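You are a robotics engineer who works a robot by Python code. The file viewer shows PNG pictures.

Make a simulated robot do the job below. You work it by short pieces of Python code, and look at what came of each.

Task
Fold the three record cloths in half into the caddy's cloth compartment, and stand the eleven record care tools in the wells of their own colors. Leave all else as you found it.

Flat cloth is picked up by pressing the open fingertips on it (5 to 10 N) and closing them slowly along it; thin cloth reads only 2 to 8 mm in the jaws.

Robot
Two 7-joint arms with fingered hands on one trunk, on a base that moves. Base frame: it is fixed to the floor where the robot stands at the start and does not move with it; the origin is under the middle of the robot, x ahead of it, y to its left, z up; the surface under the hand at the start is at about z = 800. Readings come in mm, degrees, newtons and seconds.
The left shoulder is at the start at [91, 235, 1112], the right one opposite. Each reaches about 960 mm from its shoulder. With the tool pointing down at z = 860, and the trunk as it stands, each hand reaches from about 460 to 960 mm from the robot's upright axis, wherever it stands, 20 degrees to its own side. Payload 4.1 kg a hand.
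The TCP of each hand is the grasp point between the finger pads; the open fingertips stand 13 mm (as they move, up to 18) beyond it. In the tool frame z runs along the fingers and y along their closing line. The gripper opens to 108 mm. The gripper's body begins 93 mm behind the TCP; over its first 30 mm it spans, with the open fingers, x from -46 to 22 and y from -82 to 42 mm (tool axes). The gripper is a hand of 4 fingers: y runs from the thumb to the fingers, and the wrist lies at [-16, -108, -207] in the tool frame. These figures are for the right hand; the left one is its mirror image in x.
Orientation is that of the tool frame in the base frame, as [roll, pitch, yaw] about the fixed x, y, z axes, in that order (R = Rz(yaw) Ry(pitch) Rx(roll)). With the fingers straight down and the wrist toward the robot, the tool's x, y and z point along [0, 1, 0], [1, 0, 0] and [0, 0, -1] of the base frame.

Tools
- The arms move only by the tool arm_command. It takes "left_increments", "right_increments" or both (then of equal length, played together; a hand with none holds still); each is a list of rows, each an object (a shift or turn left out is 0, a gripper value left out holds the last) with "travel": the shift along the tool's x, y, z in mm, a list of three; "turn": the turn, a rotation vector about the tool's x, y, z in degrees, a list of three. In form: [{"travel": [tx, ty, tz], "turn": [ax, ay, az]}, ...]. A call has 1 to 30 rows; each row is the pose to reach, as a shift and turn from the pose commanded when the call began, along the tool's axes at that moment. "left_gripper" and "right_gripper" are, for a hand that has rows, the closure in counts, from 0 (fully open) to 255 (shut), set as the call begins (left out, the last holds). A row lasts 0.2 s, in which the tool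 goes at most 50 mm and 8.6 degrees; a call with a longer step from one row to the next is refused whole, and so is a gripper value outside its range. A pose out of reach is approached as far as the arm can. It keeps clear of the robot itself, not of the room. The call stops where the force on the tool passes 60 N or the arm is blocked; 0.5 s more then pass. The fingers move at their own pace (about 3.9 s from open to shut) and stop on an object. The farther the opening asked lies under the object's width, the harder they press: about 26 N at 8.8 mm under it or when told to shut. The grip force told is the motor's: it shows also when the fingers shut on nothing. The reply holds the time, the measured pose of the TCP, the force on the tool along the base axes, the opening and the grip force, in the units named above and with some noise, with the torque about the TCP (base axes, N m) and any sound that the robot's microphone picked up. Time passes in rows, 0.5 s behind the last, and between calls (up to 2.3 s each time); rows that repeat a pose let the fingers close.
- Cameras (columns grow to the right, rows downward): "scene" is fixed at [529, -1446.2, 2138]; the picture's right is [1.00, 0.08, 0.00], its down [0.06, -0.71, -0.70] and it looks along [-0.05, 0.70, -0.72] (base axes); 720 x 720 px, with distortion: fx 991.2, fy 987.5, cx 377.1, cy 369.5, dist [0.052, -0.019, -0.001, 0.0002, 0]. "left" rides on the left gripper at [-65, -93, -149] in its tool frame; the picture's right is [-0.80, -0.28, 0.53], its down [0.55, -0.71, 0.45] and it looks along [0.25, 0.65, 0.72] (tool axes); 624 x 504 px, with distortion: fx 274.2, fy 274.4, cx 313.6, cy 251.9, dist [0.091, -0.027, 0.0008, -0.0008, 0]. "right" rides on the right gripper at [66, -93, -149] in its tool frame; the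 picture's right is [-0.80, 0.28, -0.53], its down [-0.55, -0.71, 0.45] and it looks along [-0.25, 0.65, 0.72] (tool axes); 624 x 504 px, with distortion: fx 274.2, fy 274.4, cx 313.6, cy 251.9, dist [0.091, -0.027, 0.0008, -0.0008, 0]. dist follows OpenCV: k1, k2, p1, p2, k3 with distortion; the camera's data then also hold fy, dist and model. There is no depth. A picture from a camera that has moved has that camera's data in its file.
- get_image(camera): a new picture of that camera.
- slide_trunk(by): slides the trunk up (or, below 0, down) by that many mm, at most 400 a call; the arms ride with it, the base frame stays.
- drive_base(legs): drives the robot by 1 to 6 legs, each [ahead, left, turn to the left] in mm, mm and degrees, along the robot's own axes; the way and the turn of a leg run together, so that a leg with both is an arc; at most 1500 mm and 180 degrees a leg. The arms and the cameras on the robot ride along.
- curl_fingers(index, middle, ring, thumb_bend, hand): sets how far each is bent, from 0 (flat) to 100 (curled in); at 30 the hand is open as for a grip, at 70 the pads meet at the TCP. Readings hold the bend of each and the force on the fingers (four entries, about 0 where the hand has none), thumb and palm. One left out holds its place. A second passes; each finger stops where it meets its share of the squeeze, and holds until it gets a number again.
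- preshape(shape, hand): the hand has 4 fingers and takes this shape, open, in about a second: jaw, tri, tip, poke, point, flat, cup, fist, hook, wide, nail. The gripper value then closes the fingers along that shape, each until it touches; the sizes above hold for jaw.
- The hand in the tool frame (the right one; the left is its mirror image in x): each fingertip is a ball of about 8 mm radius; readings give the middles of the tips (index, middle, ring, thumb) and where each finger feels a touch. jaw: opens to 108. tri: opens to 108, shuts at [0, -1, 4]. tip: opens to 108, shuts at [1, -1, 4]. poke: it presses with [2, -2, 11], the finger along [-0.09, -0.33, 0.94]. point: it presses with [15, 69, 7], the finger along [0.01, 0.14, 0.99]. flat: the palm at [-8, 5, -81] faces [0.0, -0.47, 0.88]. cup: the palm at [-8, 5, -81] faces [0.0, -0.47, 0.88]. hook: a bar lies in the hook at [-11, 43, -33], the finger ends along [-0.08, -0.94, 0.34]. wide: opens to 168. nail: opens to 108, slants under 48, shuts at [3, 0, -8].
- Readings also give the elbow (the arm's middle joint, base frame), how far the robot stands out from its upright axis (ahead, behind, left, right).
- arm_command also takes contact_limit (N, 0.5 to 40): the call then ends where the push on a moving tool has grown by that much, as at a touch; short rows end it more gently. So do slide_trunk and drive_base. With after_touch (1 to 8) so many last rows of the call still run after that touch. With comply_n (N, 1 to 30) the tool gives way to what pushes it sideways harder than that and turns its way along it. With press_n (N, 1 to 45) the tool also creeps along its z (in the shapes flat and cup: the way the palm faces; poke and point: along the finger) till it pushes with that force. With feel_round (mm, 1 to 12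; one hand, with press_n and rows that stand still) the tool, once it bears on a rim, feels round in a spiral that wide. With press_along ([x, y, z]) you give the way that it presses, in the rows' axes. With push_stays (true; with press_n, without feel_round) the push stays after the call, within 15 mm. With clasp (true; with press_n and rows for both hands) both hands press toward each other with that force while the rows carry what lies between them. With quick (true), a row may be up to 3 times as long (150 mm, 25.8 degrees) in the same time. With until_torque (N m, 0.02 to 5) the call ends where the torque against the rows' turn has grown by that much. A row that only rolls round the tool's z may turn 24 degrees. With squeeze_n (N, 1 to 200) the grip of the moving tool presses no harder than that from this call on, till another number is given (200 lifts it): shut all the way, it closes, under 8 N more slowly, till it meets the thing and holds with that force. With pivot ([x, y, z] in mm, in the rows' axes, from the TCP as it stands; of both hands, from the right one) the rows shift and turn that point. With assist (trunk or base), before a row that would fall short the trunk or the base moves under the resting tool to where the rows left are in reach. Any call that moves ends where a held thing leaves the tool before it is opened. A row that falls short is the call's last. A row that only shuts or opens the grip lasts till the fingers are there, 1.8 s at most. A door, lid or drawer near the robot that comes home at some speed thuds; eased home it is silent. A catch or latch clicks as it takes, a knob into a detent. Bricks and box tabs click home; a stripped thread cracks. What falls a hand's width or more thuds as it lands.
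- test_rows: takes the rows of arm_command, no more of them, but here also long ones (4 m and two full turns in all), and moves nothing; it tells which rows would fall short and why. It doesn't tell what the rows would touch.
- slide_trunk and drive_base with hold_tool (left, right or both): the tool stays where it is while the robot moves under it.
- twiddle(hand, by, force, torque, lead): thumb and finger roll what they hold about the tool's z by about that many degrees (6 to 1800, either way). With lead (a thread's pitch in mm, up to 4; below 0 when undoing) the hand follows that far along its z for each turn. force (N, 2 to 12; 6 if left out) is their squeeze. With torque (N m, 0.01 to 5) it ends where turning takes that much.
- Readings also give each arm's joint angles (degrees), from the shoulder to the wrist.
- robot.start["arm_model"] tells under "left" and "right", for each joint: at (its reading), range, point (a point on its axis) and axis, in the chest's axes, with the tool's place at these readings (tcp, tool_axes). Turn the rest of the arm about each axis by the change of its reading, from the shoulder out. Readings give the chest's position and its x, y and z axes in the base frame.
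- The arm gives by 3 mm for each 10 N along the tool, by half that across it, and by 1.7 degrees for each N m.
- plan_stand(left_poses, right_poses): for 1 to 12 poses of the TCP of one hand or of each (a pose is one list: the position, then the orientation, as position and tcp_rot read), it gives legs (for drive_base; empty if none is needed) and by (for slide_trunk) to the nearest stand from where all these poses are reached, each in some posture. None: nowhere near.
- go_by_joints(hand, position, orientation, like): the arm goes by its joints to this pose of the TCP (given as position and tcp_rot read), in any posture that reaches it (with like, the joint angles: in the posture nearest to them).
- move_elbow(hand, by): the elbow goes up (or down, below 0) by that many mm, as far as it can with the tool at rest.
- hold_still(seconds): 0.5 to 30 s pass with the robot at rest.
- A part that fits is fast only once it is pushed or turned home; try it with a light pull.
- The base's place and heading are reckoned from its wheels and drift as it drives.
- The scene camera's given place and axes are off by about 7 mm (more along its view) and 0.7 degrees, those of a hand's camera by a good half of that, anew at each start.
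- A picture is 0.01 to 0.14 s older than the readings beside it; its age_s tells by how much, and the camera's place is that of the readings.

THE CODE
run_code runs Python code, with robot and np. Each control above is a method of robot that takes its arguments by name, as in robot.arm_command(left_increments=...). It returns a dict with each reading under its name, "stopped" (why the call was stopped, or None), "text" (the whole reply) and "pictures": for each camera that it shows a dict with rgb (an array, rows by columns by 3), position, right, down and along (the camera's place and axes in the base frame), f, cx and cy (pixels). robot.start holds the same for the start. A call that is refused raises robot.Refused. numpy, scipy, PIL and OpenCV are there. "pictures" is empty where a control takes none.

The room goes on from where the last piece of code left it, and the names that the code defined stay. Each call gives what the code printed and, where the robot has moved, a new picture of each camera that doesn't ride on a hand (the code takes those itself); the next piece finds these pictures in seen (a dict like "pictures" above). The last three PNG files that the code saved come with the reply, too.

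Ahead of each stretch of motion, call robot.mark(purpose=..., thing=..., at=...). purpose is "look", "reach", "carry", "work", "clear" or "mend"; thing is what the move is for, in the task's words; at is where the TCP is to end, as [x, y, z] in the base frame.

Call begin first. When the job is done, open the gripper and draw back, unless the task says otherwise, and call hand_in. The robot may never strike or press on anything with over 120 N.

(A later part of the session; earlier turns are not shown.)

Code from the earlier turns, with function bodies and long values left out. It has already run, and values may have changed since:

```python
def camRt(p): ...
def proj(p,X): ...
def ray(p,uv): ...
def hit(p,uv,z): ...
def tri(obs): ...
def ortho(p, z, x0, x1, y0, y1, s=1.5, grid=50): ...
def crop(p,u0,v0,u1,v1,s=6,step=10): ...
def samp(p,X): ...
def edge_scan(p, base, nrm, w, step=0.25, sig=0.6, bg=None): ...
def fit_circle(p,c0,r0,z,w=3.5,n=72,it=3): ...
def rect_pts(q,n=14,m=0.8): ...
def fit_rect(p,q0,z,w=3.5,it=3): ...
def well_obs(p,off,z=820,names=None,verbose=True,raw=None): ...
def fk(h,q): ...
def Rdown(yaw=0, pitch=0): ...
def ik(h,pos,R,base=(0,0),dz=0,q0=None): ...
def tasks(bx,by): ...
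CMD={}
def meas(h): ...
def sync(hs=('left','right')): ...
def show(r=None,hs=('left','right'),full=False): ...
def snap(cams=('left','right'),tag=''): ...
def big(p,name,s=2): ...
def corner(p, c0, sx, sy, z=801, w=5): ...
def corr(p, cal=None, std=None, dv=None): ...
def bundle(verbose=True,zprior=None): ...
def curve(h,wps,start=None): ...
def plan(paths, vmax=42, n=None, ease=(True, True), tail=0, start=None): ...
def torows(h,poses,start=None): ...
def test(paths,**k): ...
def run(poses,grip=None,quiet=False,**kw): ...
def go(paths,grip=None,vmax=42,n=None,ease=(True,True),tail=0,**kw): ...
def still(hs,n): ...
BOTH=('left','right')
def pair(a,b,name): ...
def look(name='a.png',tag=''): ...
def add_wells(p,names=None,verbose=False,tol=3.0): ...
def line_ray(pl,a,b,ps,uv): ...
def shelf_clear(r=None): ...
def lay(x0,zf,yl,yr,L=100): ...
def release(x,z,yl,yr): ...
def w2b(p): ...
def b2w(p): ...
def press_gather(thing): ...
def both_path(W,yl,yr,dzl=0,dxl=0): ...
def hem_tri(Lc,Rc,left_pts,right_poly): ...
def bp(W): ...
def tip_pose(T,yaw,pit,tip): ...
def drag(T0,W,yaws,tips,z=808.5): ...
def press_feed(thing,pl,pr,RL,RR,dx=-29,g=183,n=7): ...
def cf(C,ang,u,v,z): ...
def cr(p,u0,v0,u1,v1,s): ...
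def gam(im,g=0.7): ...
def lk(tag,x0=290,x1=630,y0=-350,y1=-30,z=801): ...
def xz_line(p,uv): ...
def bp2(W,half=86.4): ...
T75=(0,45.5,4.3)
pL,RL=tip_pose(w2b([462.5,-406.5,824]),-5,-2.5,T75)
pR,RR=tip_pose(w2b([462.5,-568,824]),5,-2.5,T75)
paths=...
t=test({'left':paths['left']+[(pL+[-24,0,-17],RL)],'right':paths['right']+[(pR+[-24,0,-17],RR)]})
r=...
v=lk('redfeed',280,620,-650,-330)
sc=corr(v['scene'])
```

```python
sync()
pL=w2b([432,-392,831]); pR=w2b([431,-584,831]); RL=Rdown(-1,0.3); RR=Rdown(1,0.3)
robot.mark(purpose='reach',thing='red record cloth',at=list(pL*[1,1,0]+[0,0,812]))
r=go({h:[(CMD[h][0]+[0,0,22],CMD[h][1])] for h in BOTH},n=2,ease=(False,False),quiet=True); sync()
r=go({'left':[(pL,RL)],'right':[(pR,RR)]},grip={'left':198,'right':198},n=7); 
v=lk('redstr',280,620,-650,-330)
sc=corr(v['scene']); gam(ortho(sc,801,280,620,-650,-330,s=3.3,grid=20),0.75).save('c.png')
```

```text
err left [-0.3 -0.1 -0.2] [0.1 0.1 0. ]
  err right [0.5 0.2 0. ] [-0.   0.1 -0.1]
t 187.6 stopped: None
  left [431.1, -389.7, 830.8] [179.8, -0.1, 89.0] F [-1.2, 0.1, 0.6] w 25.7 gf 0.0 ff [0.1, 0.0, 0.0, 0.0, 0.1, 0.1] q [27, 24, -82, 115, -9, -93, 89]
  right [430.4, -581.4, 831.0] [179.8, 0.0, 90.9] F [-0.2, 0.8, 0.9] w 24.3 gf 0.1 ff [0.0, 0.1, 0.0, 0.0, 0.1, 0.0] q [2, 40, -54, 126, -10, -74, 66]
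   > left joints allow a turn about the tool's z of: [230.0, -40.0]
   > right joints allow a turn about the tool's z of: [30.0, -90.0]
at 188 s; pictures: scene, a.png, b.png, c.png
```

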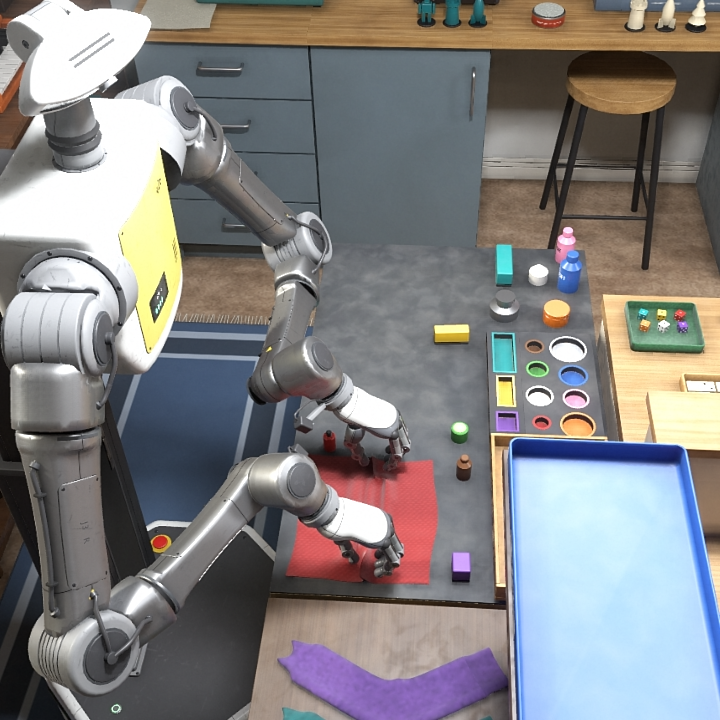

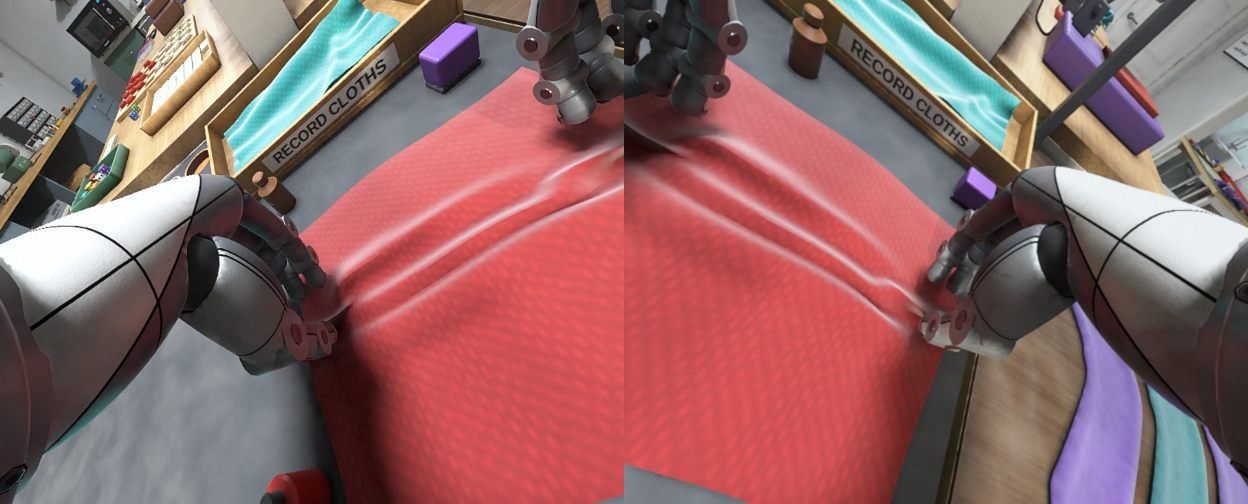

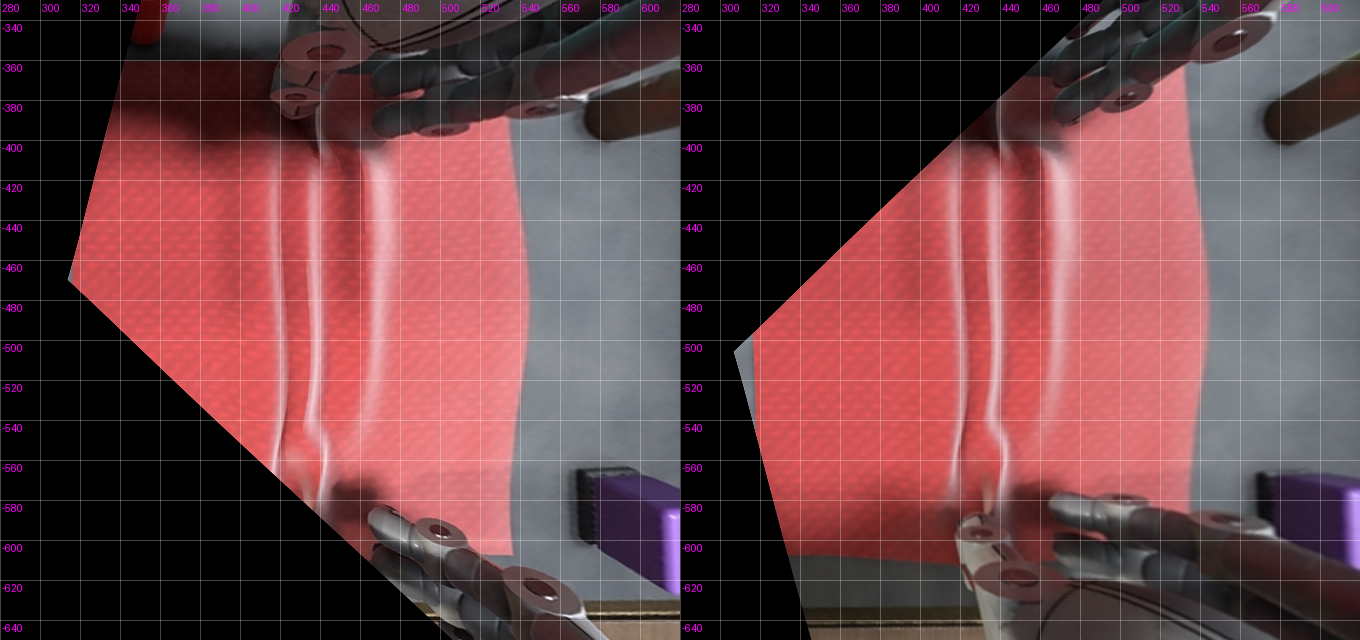

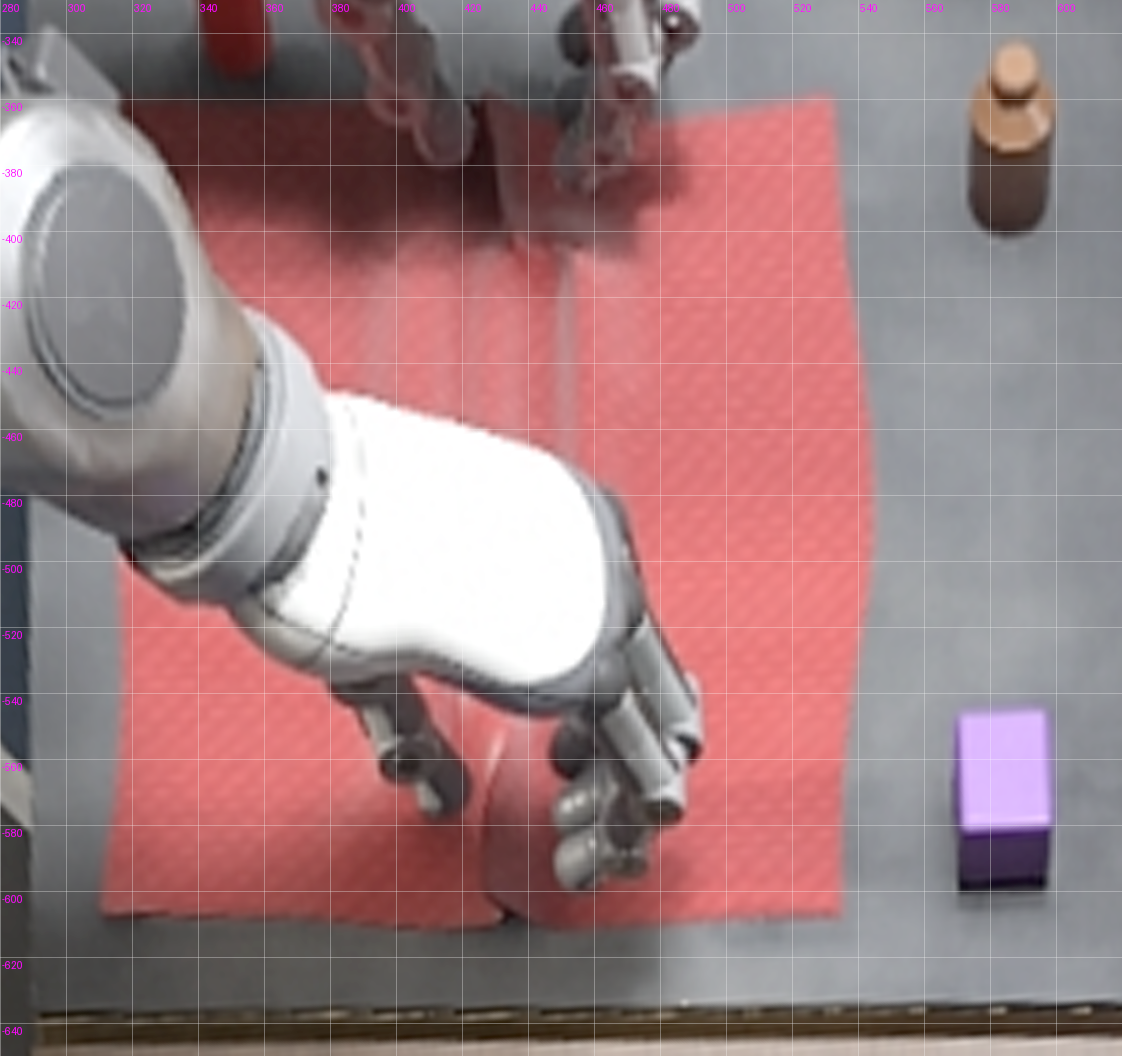

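```python
robot.mark(purpose='work',thing='red record cloth',at=list(pL*[1,1,0]+[0,0,812]))
r=go({'left':[(pL*[1,1,0]+[-1.5,0,811.2],RL)],'right':[(pR*[1,1,0]+[-2.5,0,811.0],RR)]},n=3,ease=(False,True),quiet=True); show(full=True)
if min(r['left_ft_force'][2],r['right_ft_force'][2])>5.5:
    r=run(still(BOTH,1),grip={'left':255,'right':255},press_n=8,quiet=True); show(full=True)
v=lk('redpinch',280,620,-650,-330)
sc=corr(v['scene']); gam(ortho(sc,801,280,620,-650,-330,s=3.3,grid=20),0.75).save('c.png')
```

```text
t 188.7 stopped: None
  left [429.8, -389.4, 813.2] [179.6, -0.1, 89.0] F [0.5, -0.7, 4.7] w 26.7 gf 5.1 ff [0.0, 0.0, 0.0, 0.1, 0.0, 0.0] q [26, 23, -83, 112, -10, -90, 90]
    tips [[-7.6, 19.1, 4.1], [9.8, 18.8, 4.3], [26.7, 20.5, 1.0], [0.7, -20.5, 3.3]] M [0.06, 0.04, -0.05]
  right [428.3, -581.7, 813.6] [179.7, 0.0, 91.0] F [-0.2, -3.5, 9.0] w 24.3 gf 0.0 ff [0.0, 0.0, 0.1, 0.0, 0.0, 0.0] q [1, 40, -54, 123, -12, -71, 66]
    tips [[8.0, 18.5, 3.2], [-9.6, 19.9, 4.3], [-28.3, 20.0, -0.4], [-0.6, -21.0, 2.2]] M [0.22, 0.18, 0.44]
   > left joints allow a turn about the tool's z of: [240.0, -40.0]
   > right joints allow a turn about the tool's z of: [30.0, -90.0]
at 189 s; pictures: scene, a.png, b.png, c.png
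```

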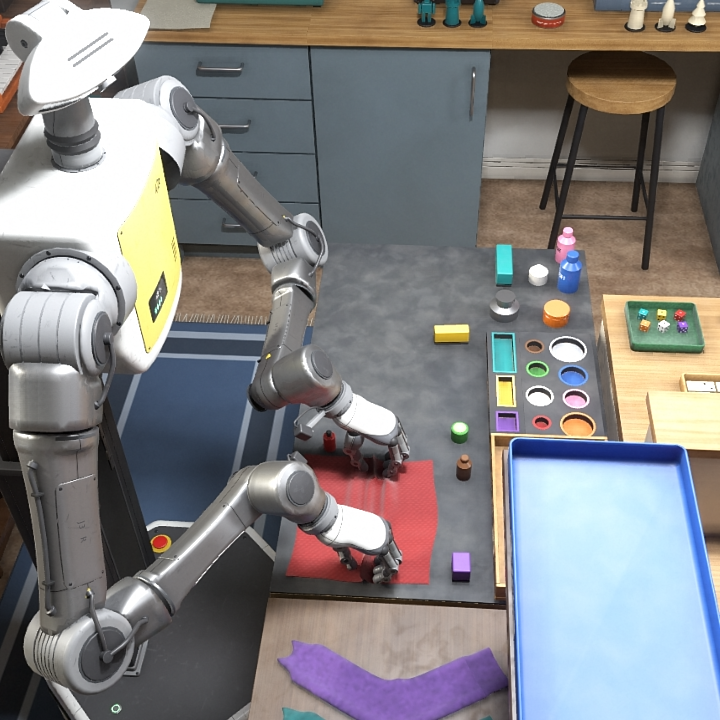

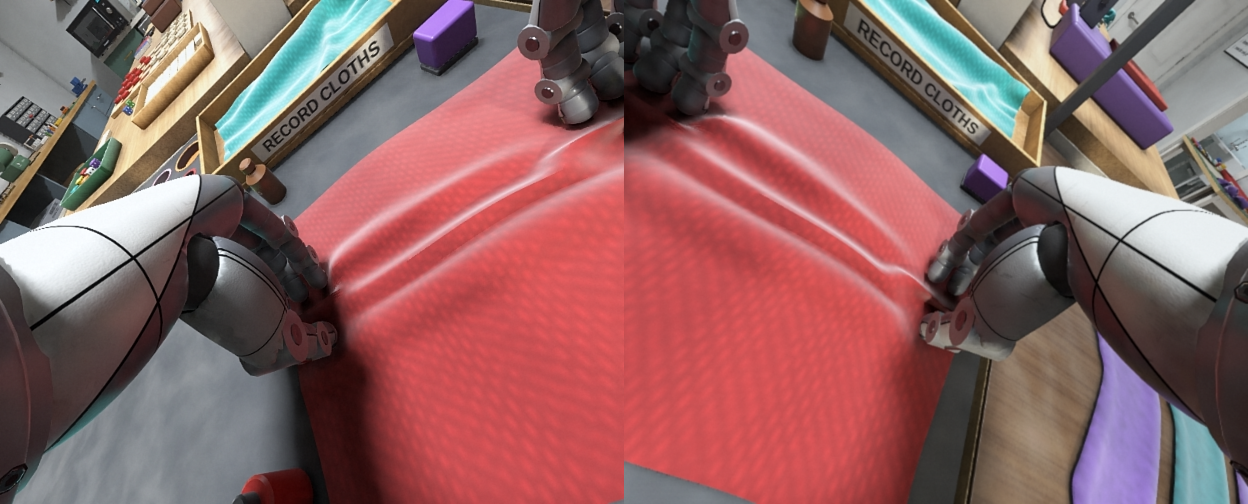

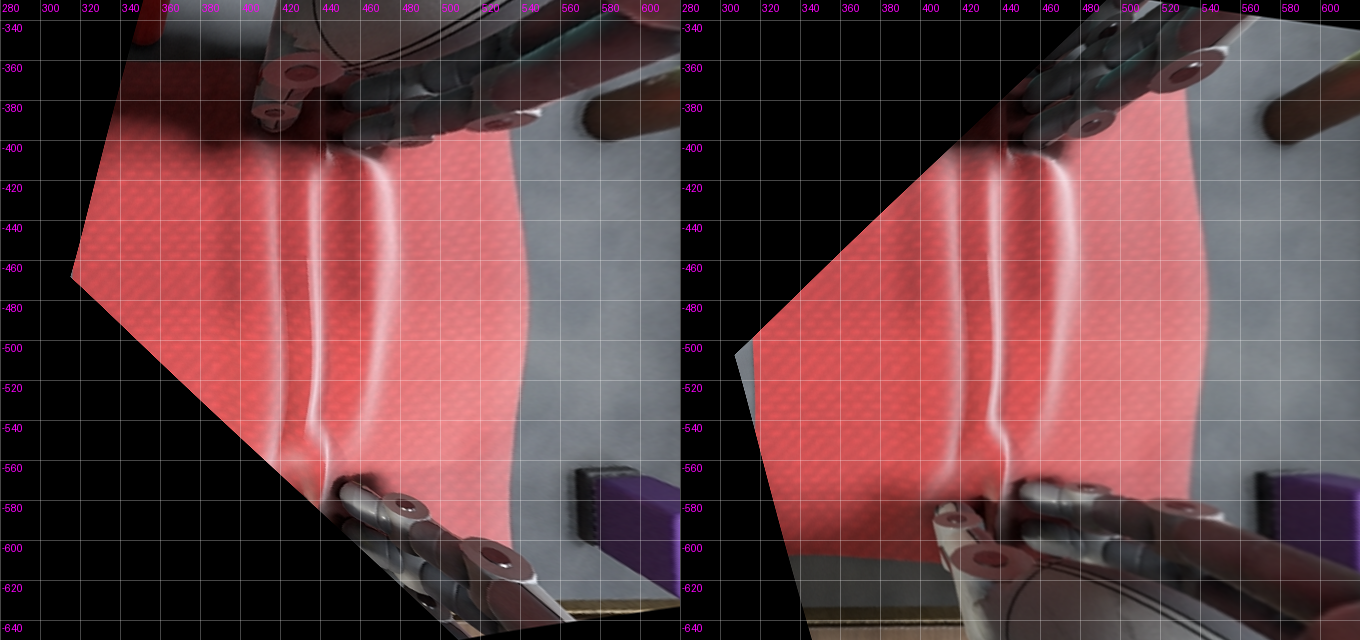

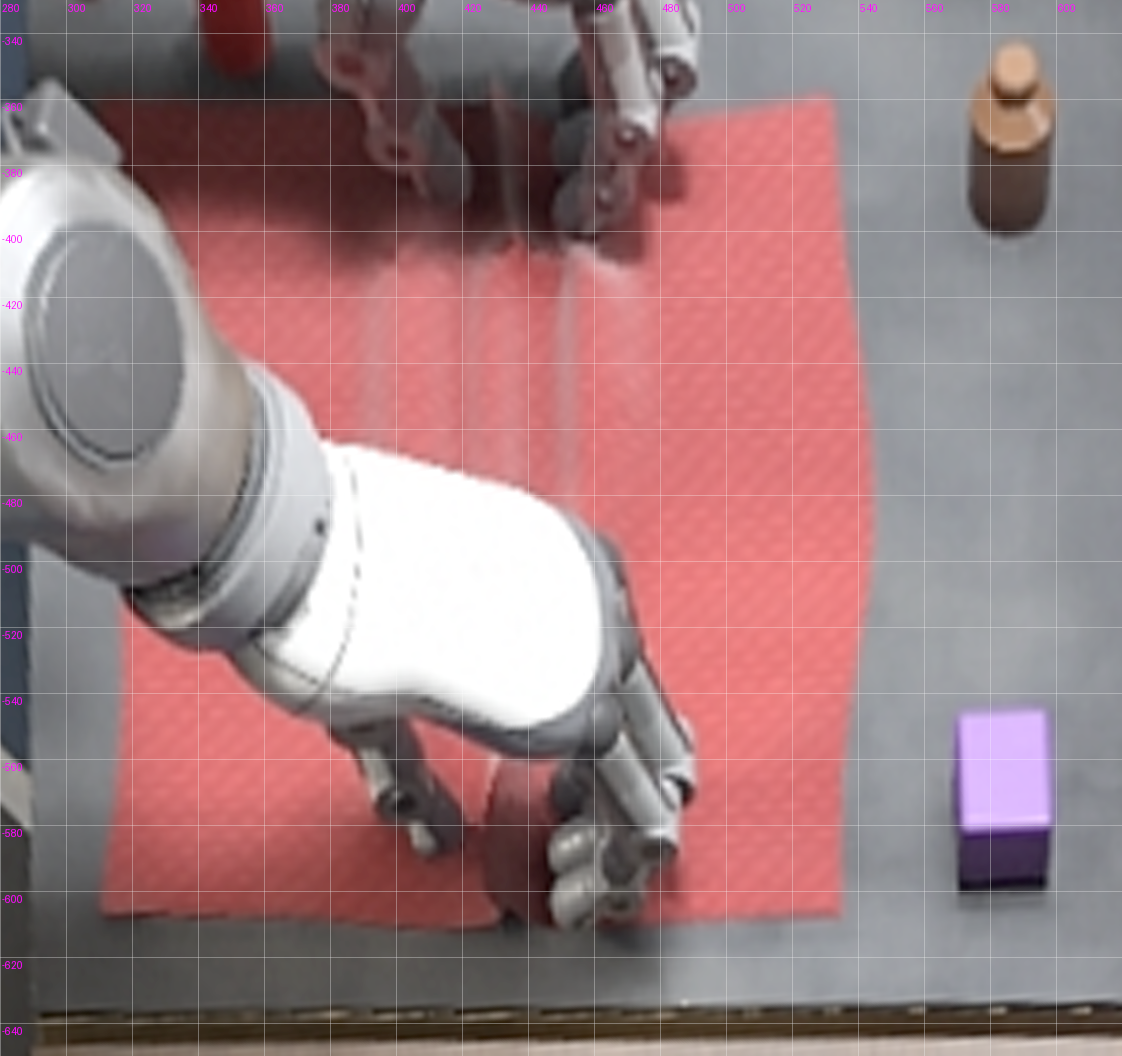

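```python
ps={'left':[(CMD['left'][0]+[0,0,-1],CMD['left'][1])]*2,'right':[CMD['right']]*2}
r=run(ps,grip={'left':255,'right':255},press_n=8,quiet=True); show(full=True)
v=lk('redpinch',280,620,-650,-330)
sc=corr(v['scene']); gam(ortho(sc,801,280,620,-650,-330,s=3.3,grid=20),0.75).save('c.png')
```

```text
t 189.6 stopped: None
  left [429.8, -390.2, 811.6] [179.6, 0.0, 89.0] F [-0.2, -0.6, 7.2] w 14.0 gf 26.3 ff [0.0, 0.0, 0.0, 0.0, 0.0, 0.0] q [26, 23, -83, 112, -10, -90, 90]
    tips [[-7.3, 11.6, 2.4], [10.4, 9.6, 1.2], [26.7, 11.2, 0.9], [-2.0, -3.2, -1.3]] M [0.07, 0.16, -0.13]
  right [428.1, -582.1, 813.8] [179.8, 0.0, 91.0] F [1.6, -2.4, 5.3] w 13.5 gf 0.0 ff [0.0, 0.0, 0.0, 0.1, 0.0, 0.0] q [1, 40, -54, 123, -11, -71, 66]
    tips [[8.3, 11.5, 3.9], [-10.4, 10.0, 4.4], [-27.3, 10.8, -0.1], [-1.6, -19.2, 2.9]] M [0.23, 0.0, 0.33]
   > left joints allow a turn about the tool's z of: [240.0, -40.0]
   > right joints allow a turn about the tool's z of: [30.0, -90.0]
at 190 s; pictures: scene, a.png, b.png, c.png
```

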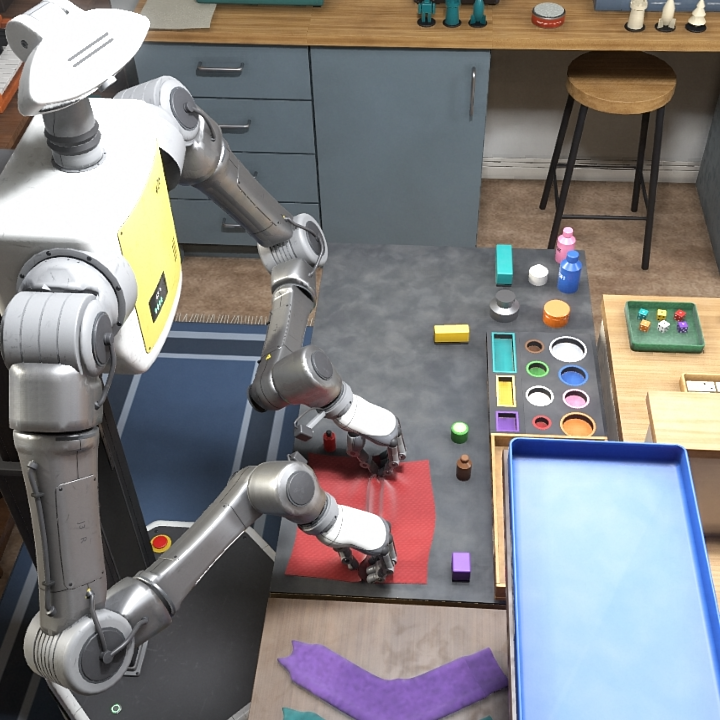

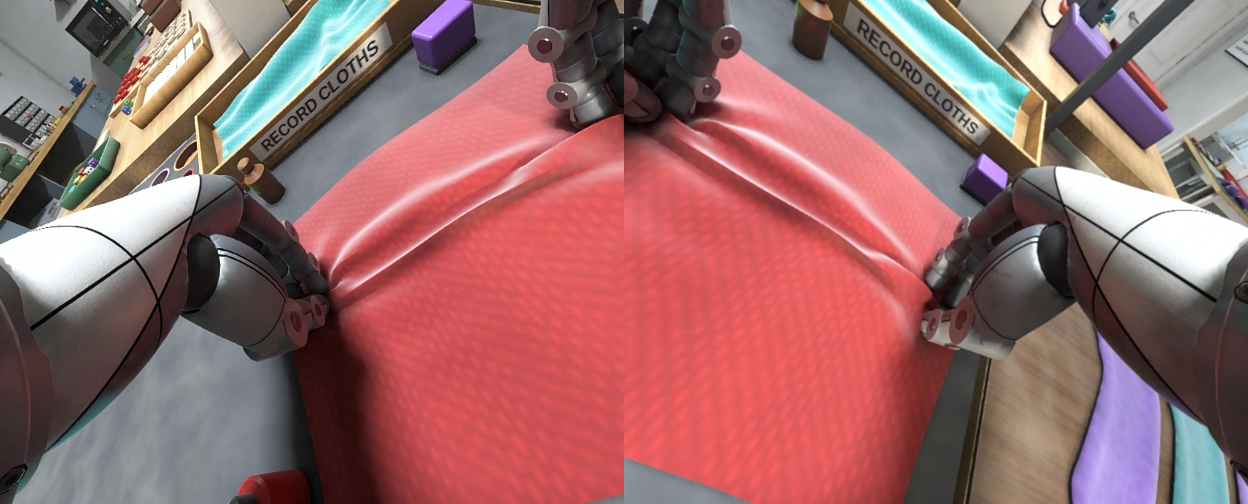

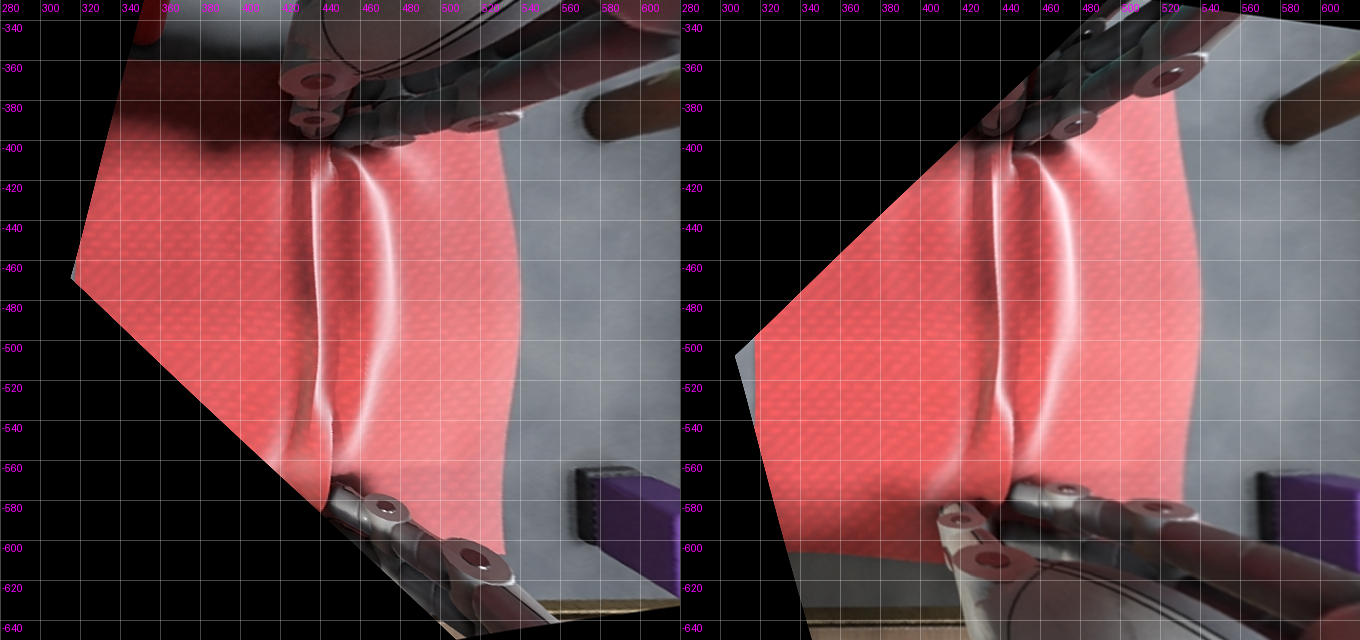

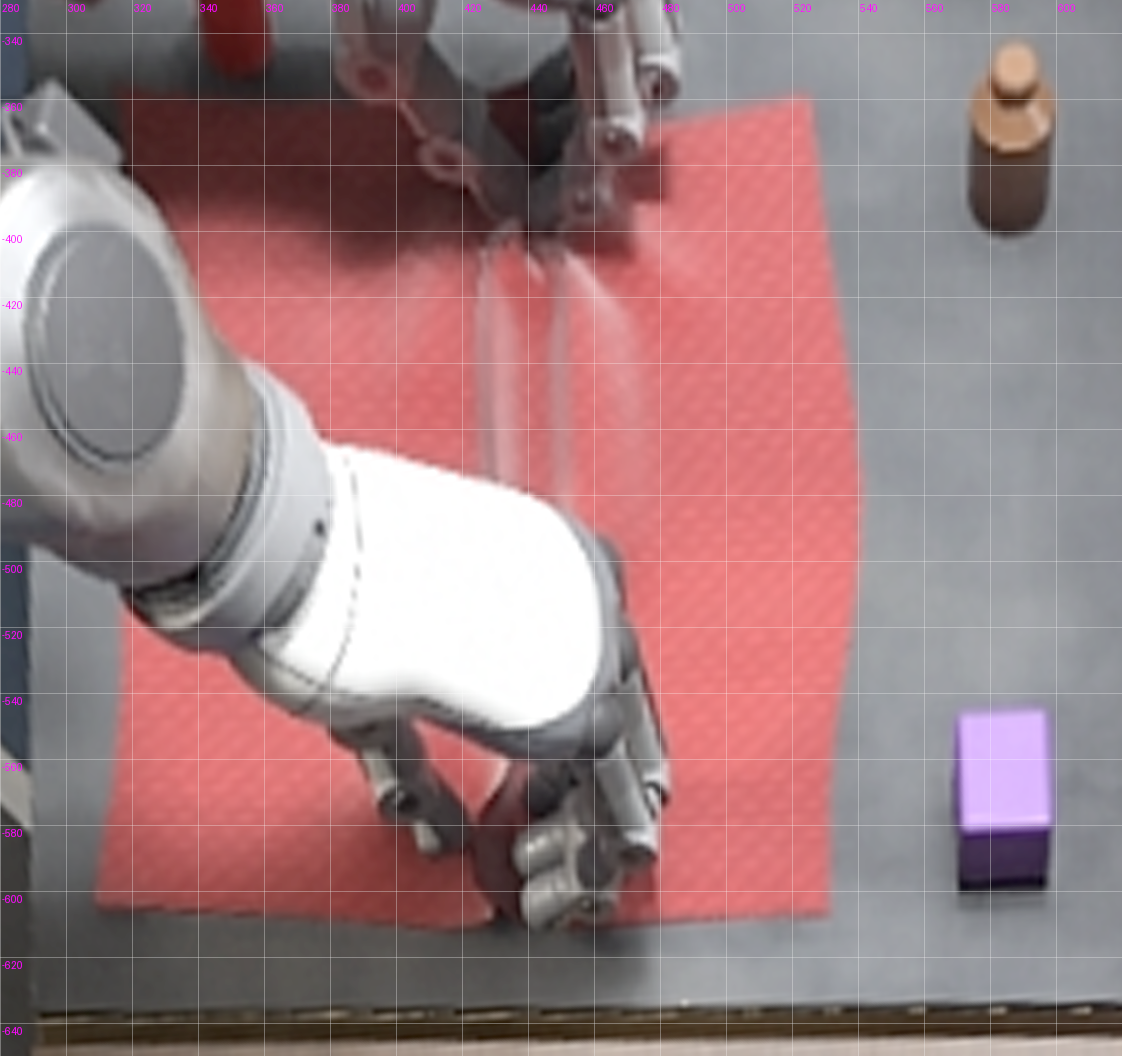

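```python
r=run(still(BOTH,2),grip={'left':255,'right':255},press_n=8,quiet=True); show(full=True)
v=lk('redpinch2',280,620,-650,-330)
sc=corr(v['scene']); gam(ortho(sc,801,280,620,-650,-330,s=3.3,grid=20),0.75).save('c.png')
```

```text
t 191.8 stopped: None
  left [430.1, -389.0, 812.8] [179.6, -0.2, 89.1] F [-1.0, 0.8, 8.9] w 0.3 gf 26.1 ff [0.1, 0.0, 0.0, 0.0, 0.1, 0.0] q [26, 23, -82, 112, -10, -90, 90]
    tips [[-12.3, 5.3, 3.8], [10.6, 6.2, 4.5], [26.7, 3.3, 1.3], [-2.0, -1.8, -0.2]] M [0.09, -0.01, -0.03]
  right [427.3, -581.7, 812.7] [179.8, 0.1, 90.9] F [0.1, -4.1, 6.4] w 0.0 gf 25.5 ff [0.0, 0.1, 0.0, 0.0, 0.0, 0.0] q [0, 40, -54, 123, -12, -71, 66]
    tips [[7.2, 0.1, 4.2], [-10.6, -2.2, 2.6], [-26.8, -0.6, 0.4], [1.0, -9.5, 2.1]] M [0.23, 0.16, 0.38]
   > left_mean force: [0.19, 1.28, 8.21]
   > right_mean force: [-0.45, -3.73, 5.7]
   > left joints allow a turn about the tool's z of: [240.0, -40.0]
   > right joints allow a turn about the tool's z of: [30.0, -90.0]
at 192 s; pictures: scene, a.png, b.png, c.png
```

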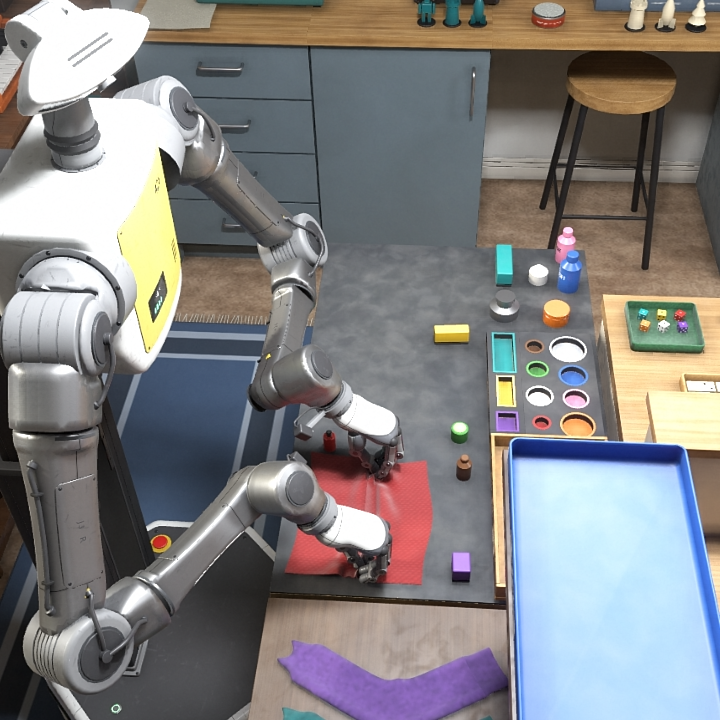

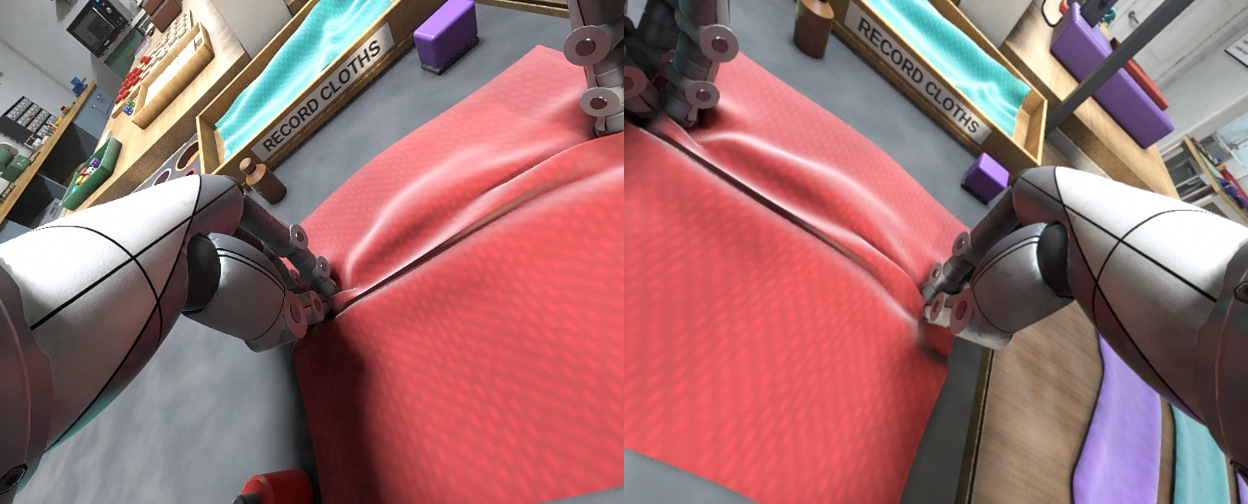

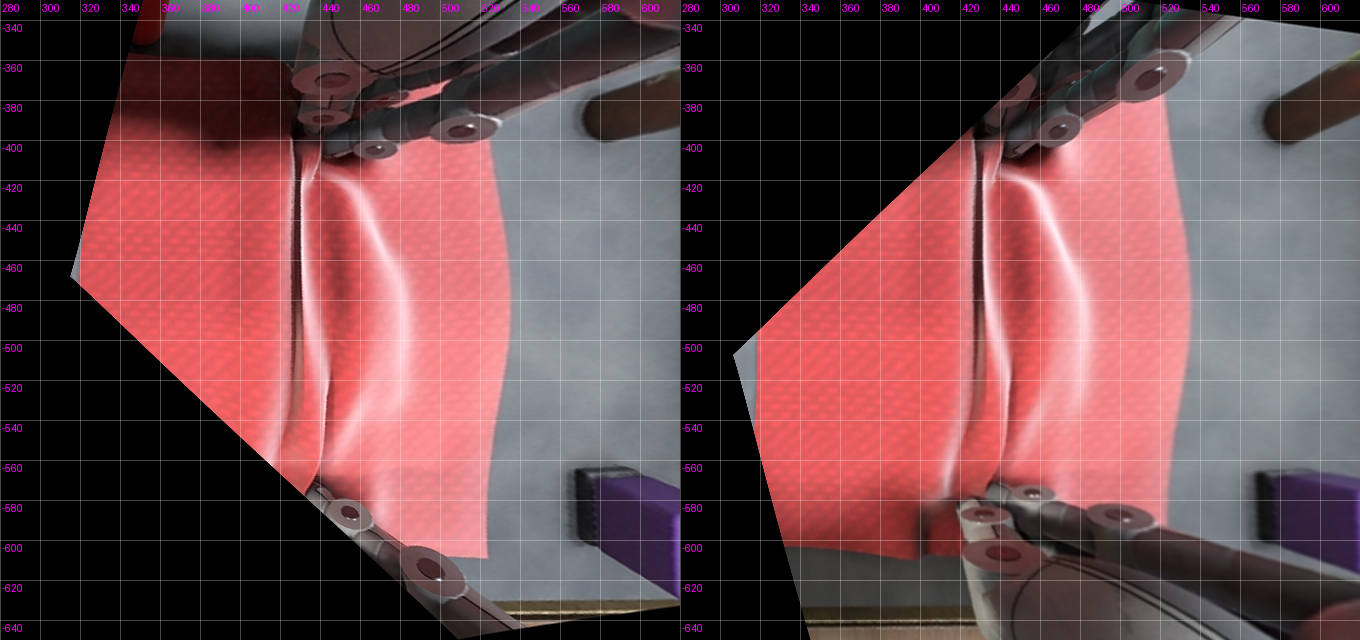

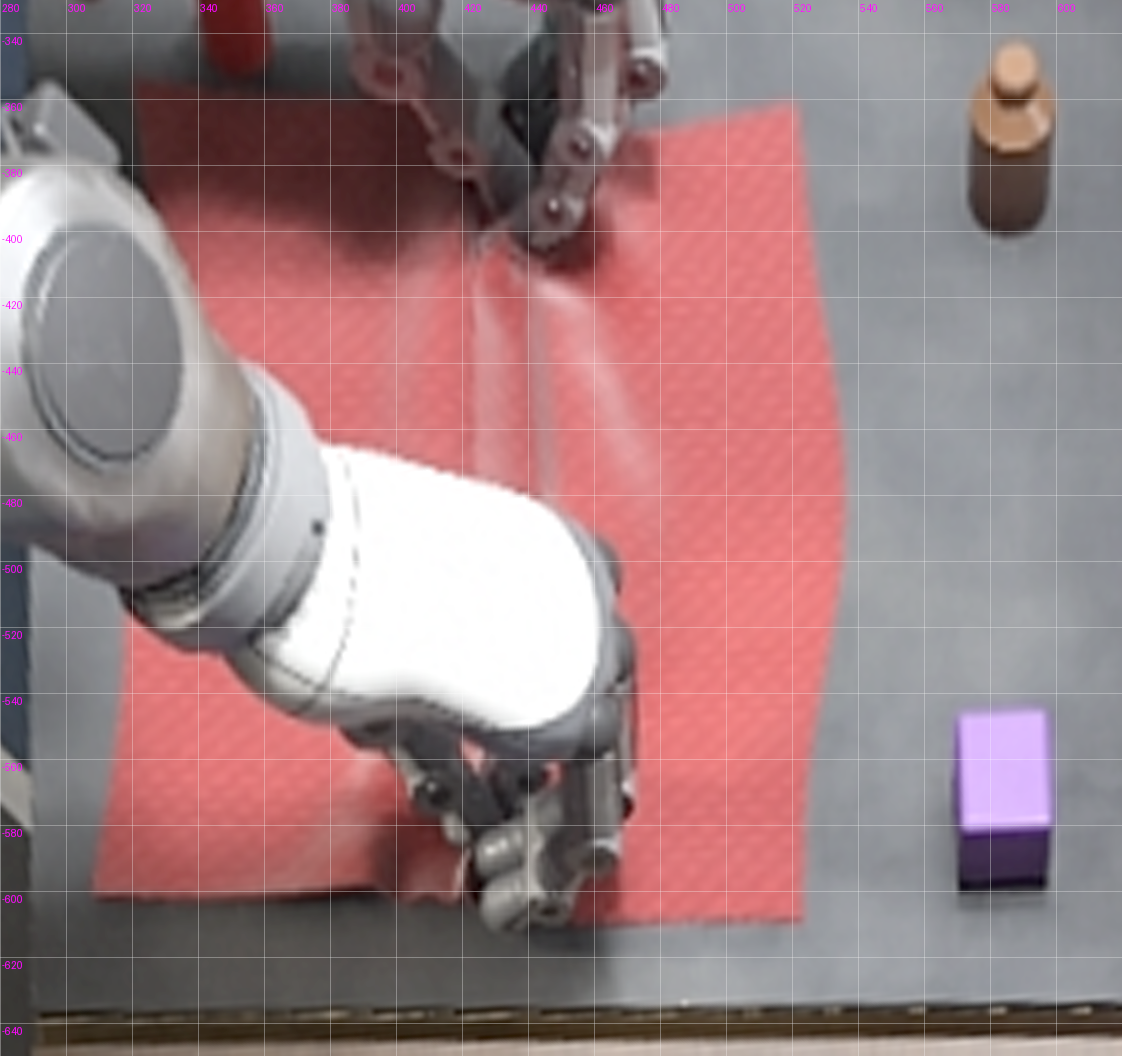

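```python
sync()
l0,r0=CMD['left'],CMD['right']; half=96.3
paths={'left':[(l0[0]+[0,0,45],l0[1]),((440,-386,915),Rdown(-1,0)),((490,-380,975),Rdown(-1,0)),((535,-376,1000),Rdown(-1,0))],
       'right':[(r0[0]+[0,0,45],r0[1]),((439,-578.6,915),Rdown(1,0)),((490,-572.6,975),Rdown(1,0)),((535,-568.6,1000),Rdown(1,0))]}
t=test(paths)
robot.mark(purpose='carry',thing='red record cloth',at=[770,-375,852])
if 'every row' in t['text']:
    r=go(paths,vmax=30); sync(); print(shelf_clear())
    v=look('a.png','redlift')
    gam(cr(v['scene'],340,400,540,640,4.5)).save('b.png')
```

```text
8 rows: every row is in reach
left fingertips at the last pose, as now bent (base frame): [[542.0, -388.0, 993.0], [541.0, -366.0, 993.0], [536.0, -349.0, 996.0], [533.0, -378.0, 996.0]]
right fingertips at the last pose, as now bent (base frame): [[535.0, -561.0, 993.0], [533.0, -580.0, 994.0], [536.0, -596.0, 997.0], [525.0, -568.0, 995.0]]
  err left [ 0.  -0.2 -3.4] [ 0.   0.3 -0. ]
  err right [ 0.5 -0.5 -3.2] [ 0.1  0.  -0.1]
t 196.1 stopped: None
  left [535.0, -376.2, 996.6] [-179.7, 0.0, 89.0] F [-1.8, -0.7, -0.1] w 0.0 gf 25.8 ff [0.1, 0.0, 0.0, 0.0, 0.0, 0.0] q [41, 24, -62, 124, 12, -106, 77]
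  right [535.5, -569.1, 996.8] [180.0, -0.1, 90.9] F [-0.2, -0.6, 1.2] w 0.0 gf 25.8 ff [0.0, 0.0, 0.0, 0.1, 0.0, 0.1] q [23, 38, -42, 134, 14, -97, 60]
   > left joints allow a turn about the tool's z of: [270.0, -10.0]
   > right joints allow a turn about the tool's z of: [30.0, -260.0]
196
at 196 s; pictures: scene, a.png, b.png
```

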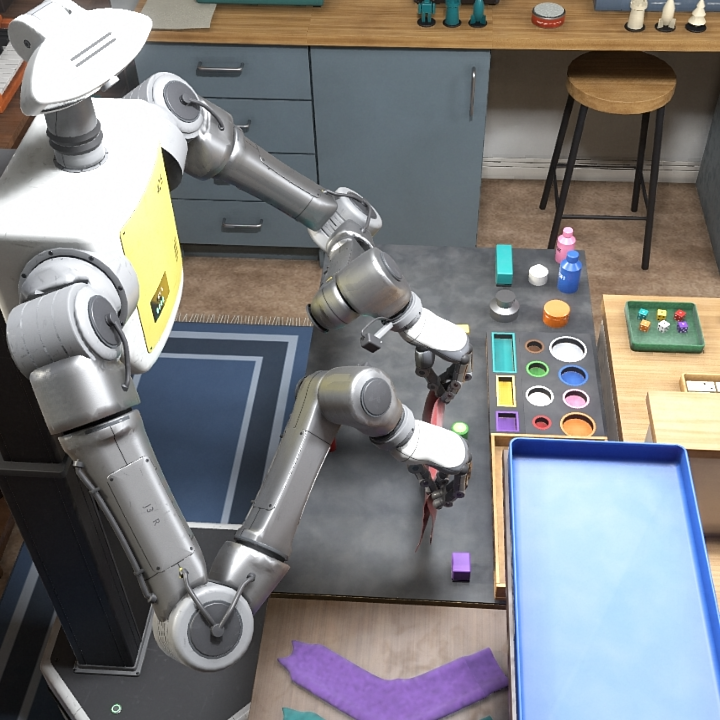

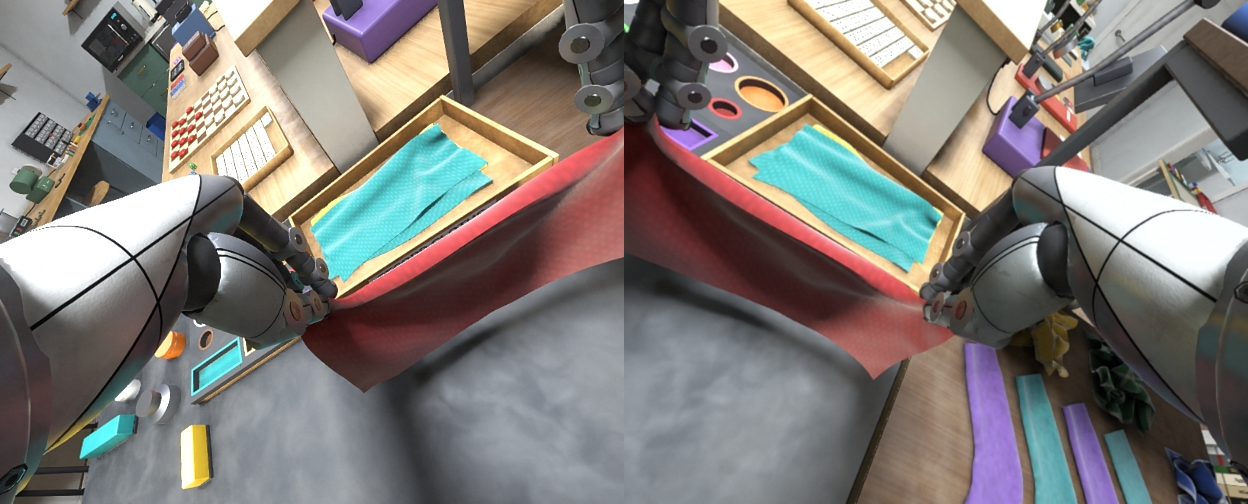

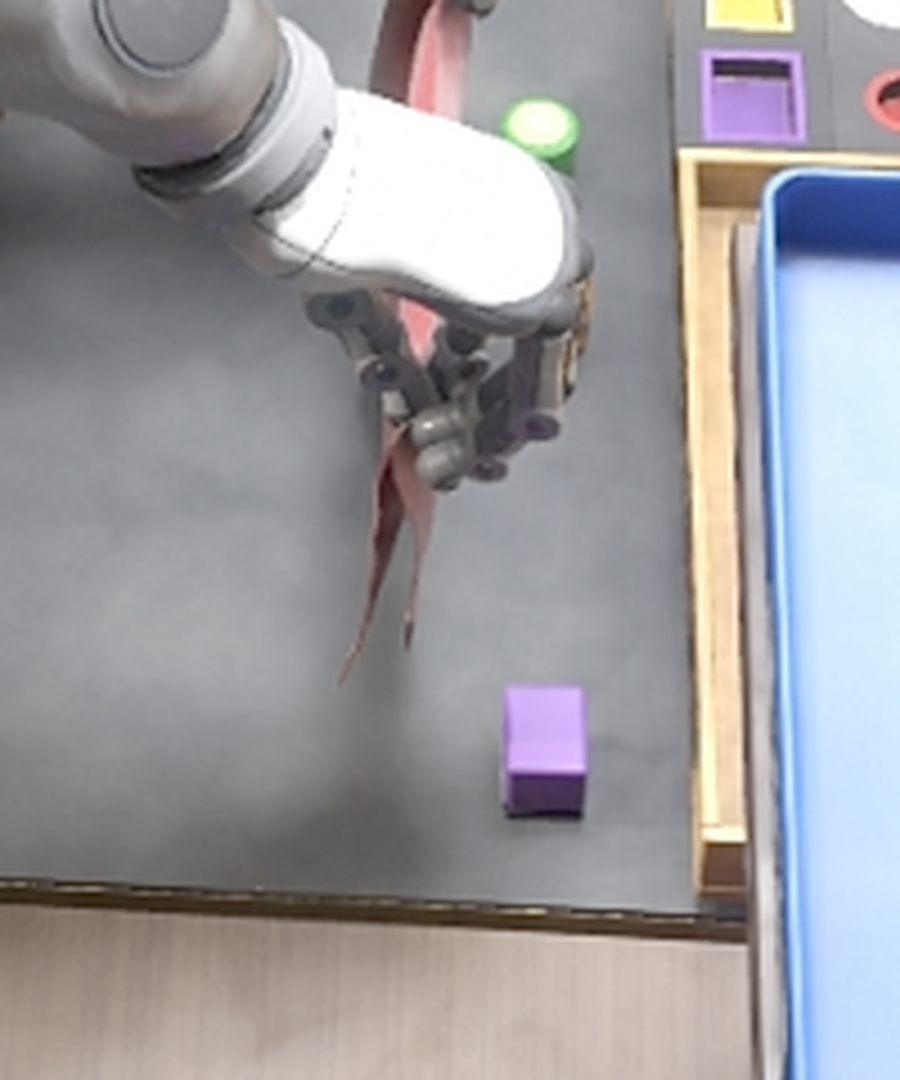

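```python
def bp3(W,half=96.4): return {'left':[((x,y+half,z),Rdown(-1,p)) for x,y,z,p in W],'right':[((x,y-half,z),Rdown(1,p)) for x,y,z,p in W]}
W1=[(590,-471.5,1003,0),(630,-471,992,0),(652,-470.5,961,0)]
W2=[(671,-470.5,936,0),(702,-470.5,906,0),(740,-470.5,875,0),(774,-470.5,852,0)]
t=test(bp3(W1+W2))
if 'every row' in t['text']:
    r=go(bp3(W1),vmax=28); print(shelf_clear())
    v=look('a.png','redabove')
    gam(cr(v['scene'],400,330,600,630,3.6)).save('b.png')
```

```text
10 rows: every row is in reach
left fingertips at the last pose, as now bent (base frame): [[781.0, -385.0, 848.0], [781.0, -362.0, 849.0], [775.0, -346.0, 852.0], [773.0, -375.0, 852.0]]
right fingertips at the last pose, as now bent (base frame): [[774.0, -558.0, 848.0], [773.0, -578.0, 849.0], [774.0, -594.0, 852.0], [764.0, -566.0, 850.0]]
  err left [0.3 0.5 0. ] [-0.  -0.2  0.1]
  err right [-0.2  0.3 -0.4] [ 0.1  0.  -0.1]
t 198.7 stopped: None
  left [652.3, -373.6, 961.0] [179.8, 0.0, 89.1] F [0.1, -0.2, 1.7] w 0.0 gf 25.4 ff [0.1, 0.1, 0.0, 0.1, 0.0, 0.0] q [46, 23, -59, 102, 16, -88, 71]
  right [651.8, -566.6, 960.6] [180.0, -0.1, 90.9] F [1.2, -0.4, 2.1] w 0.0 gf 25.9 ff [0.0, 0.1, 0.0, 0.0, 0.0, 0.1] q [32, 35, -42, 111, 18, -84, 54]
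   > left joints allow a turn about the tool's z of: [180.0, -40.0]
   > right joints allow a turn about the tool's z of: [30.0, -230.0]
87
at 199 s; pictures: scene, a.png, b.png
```

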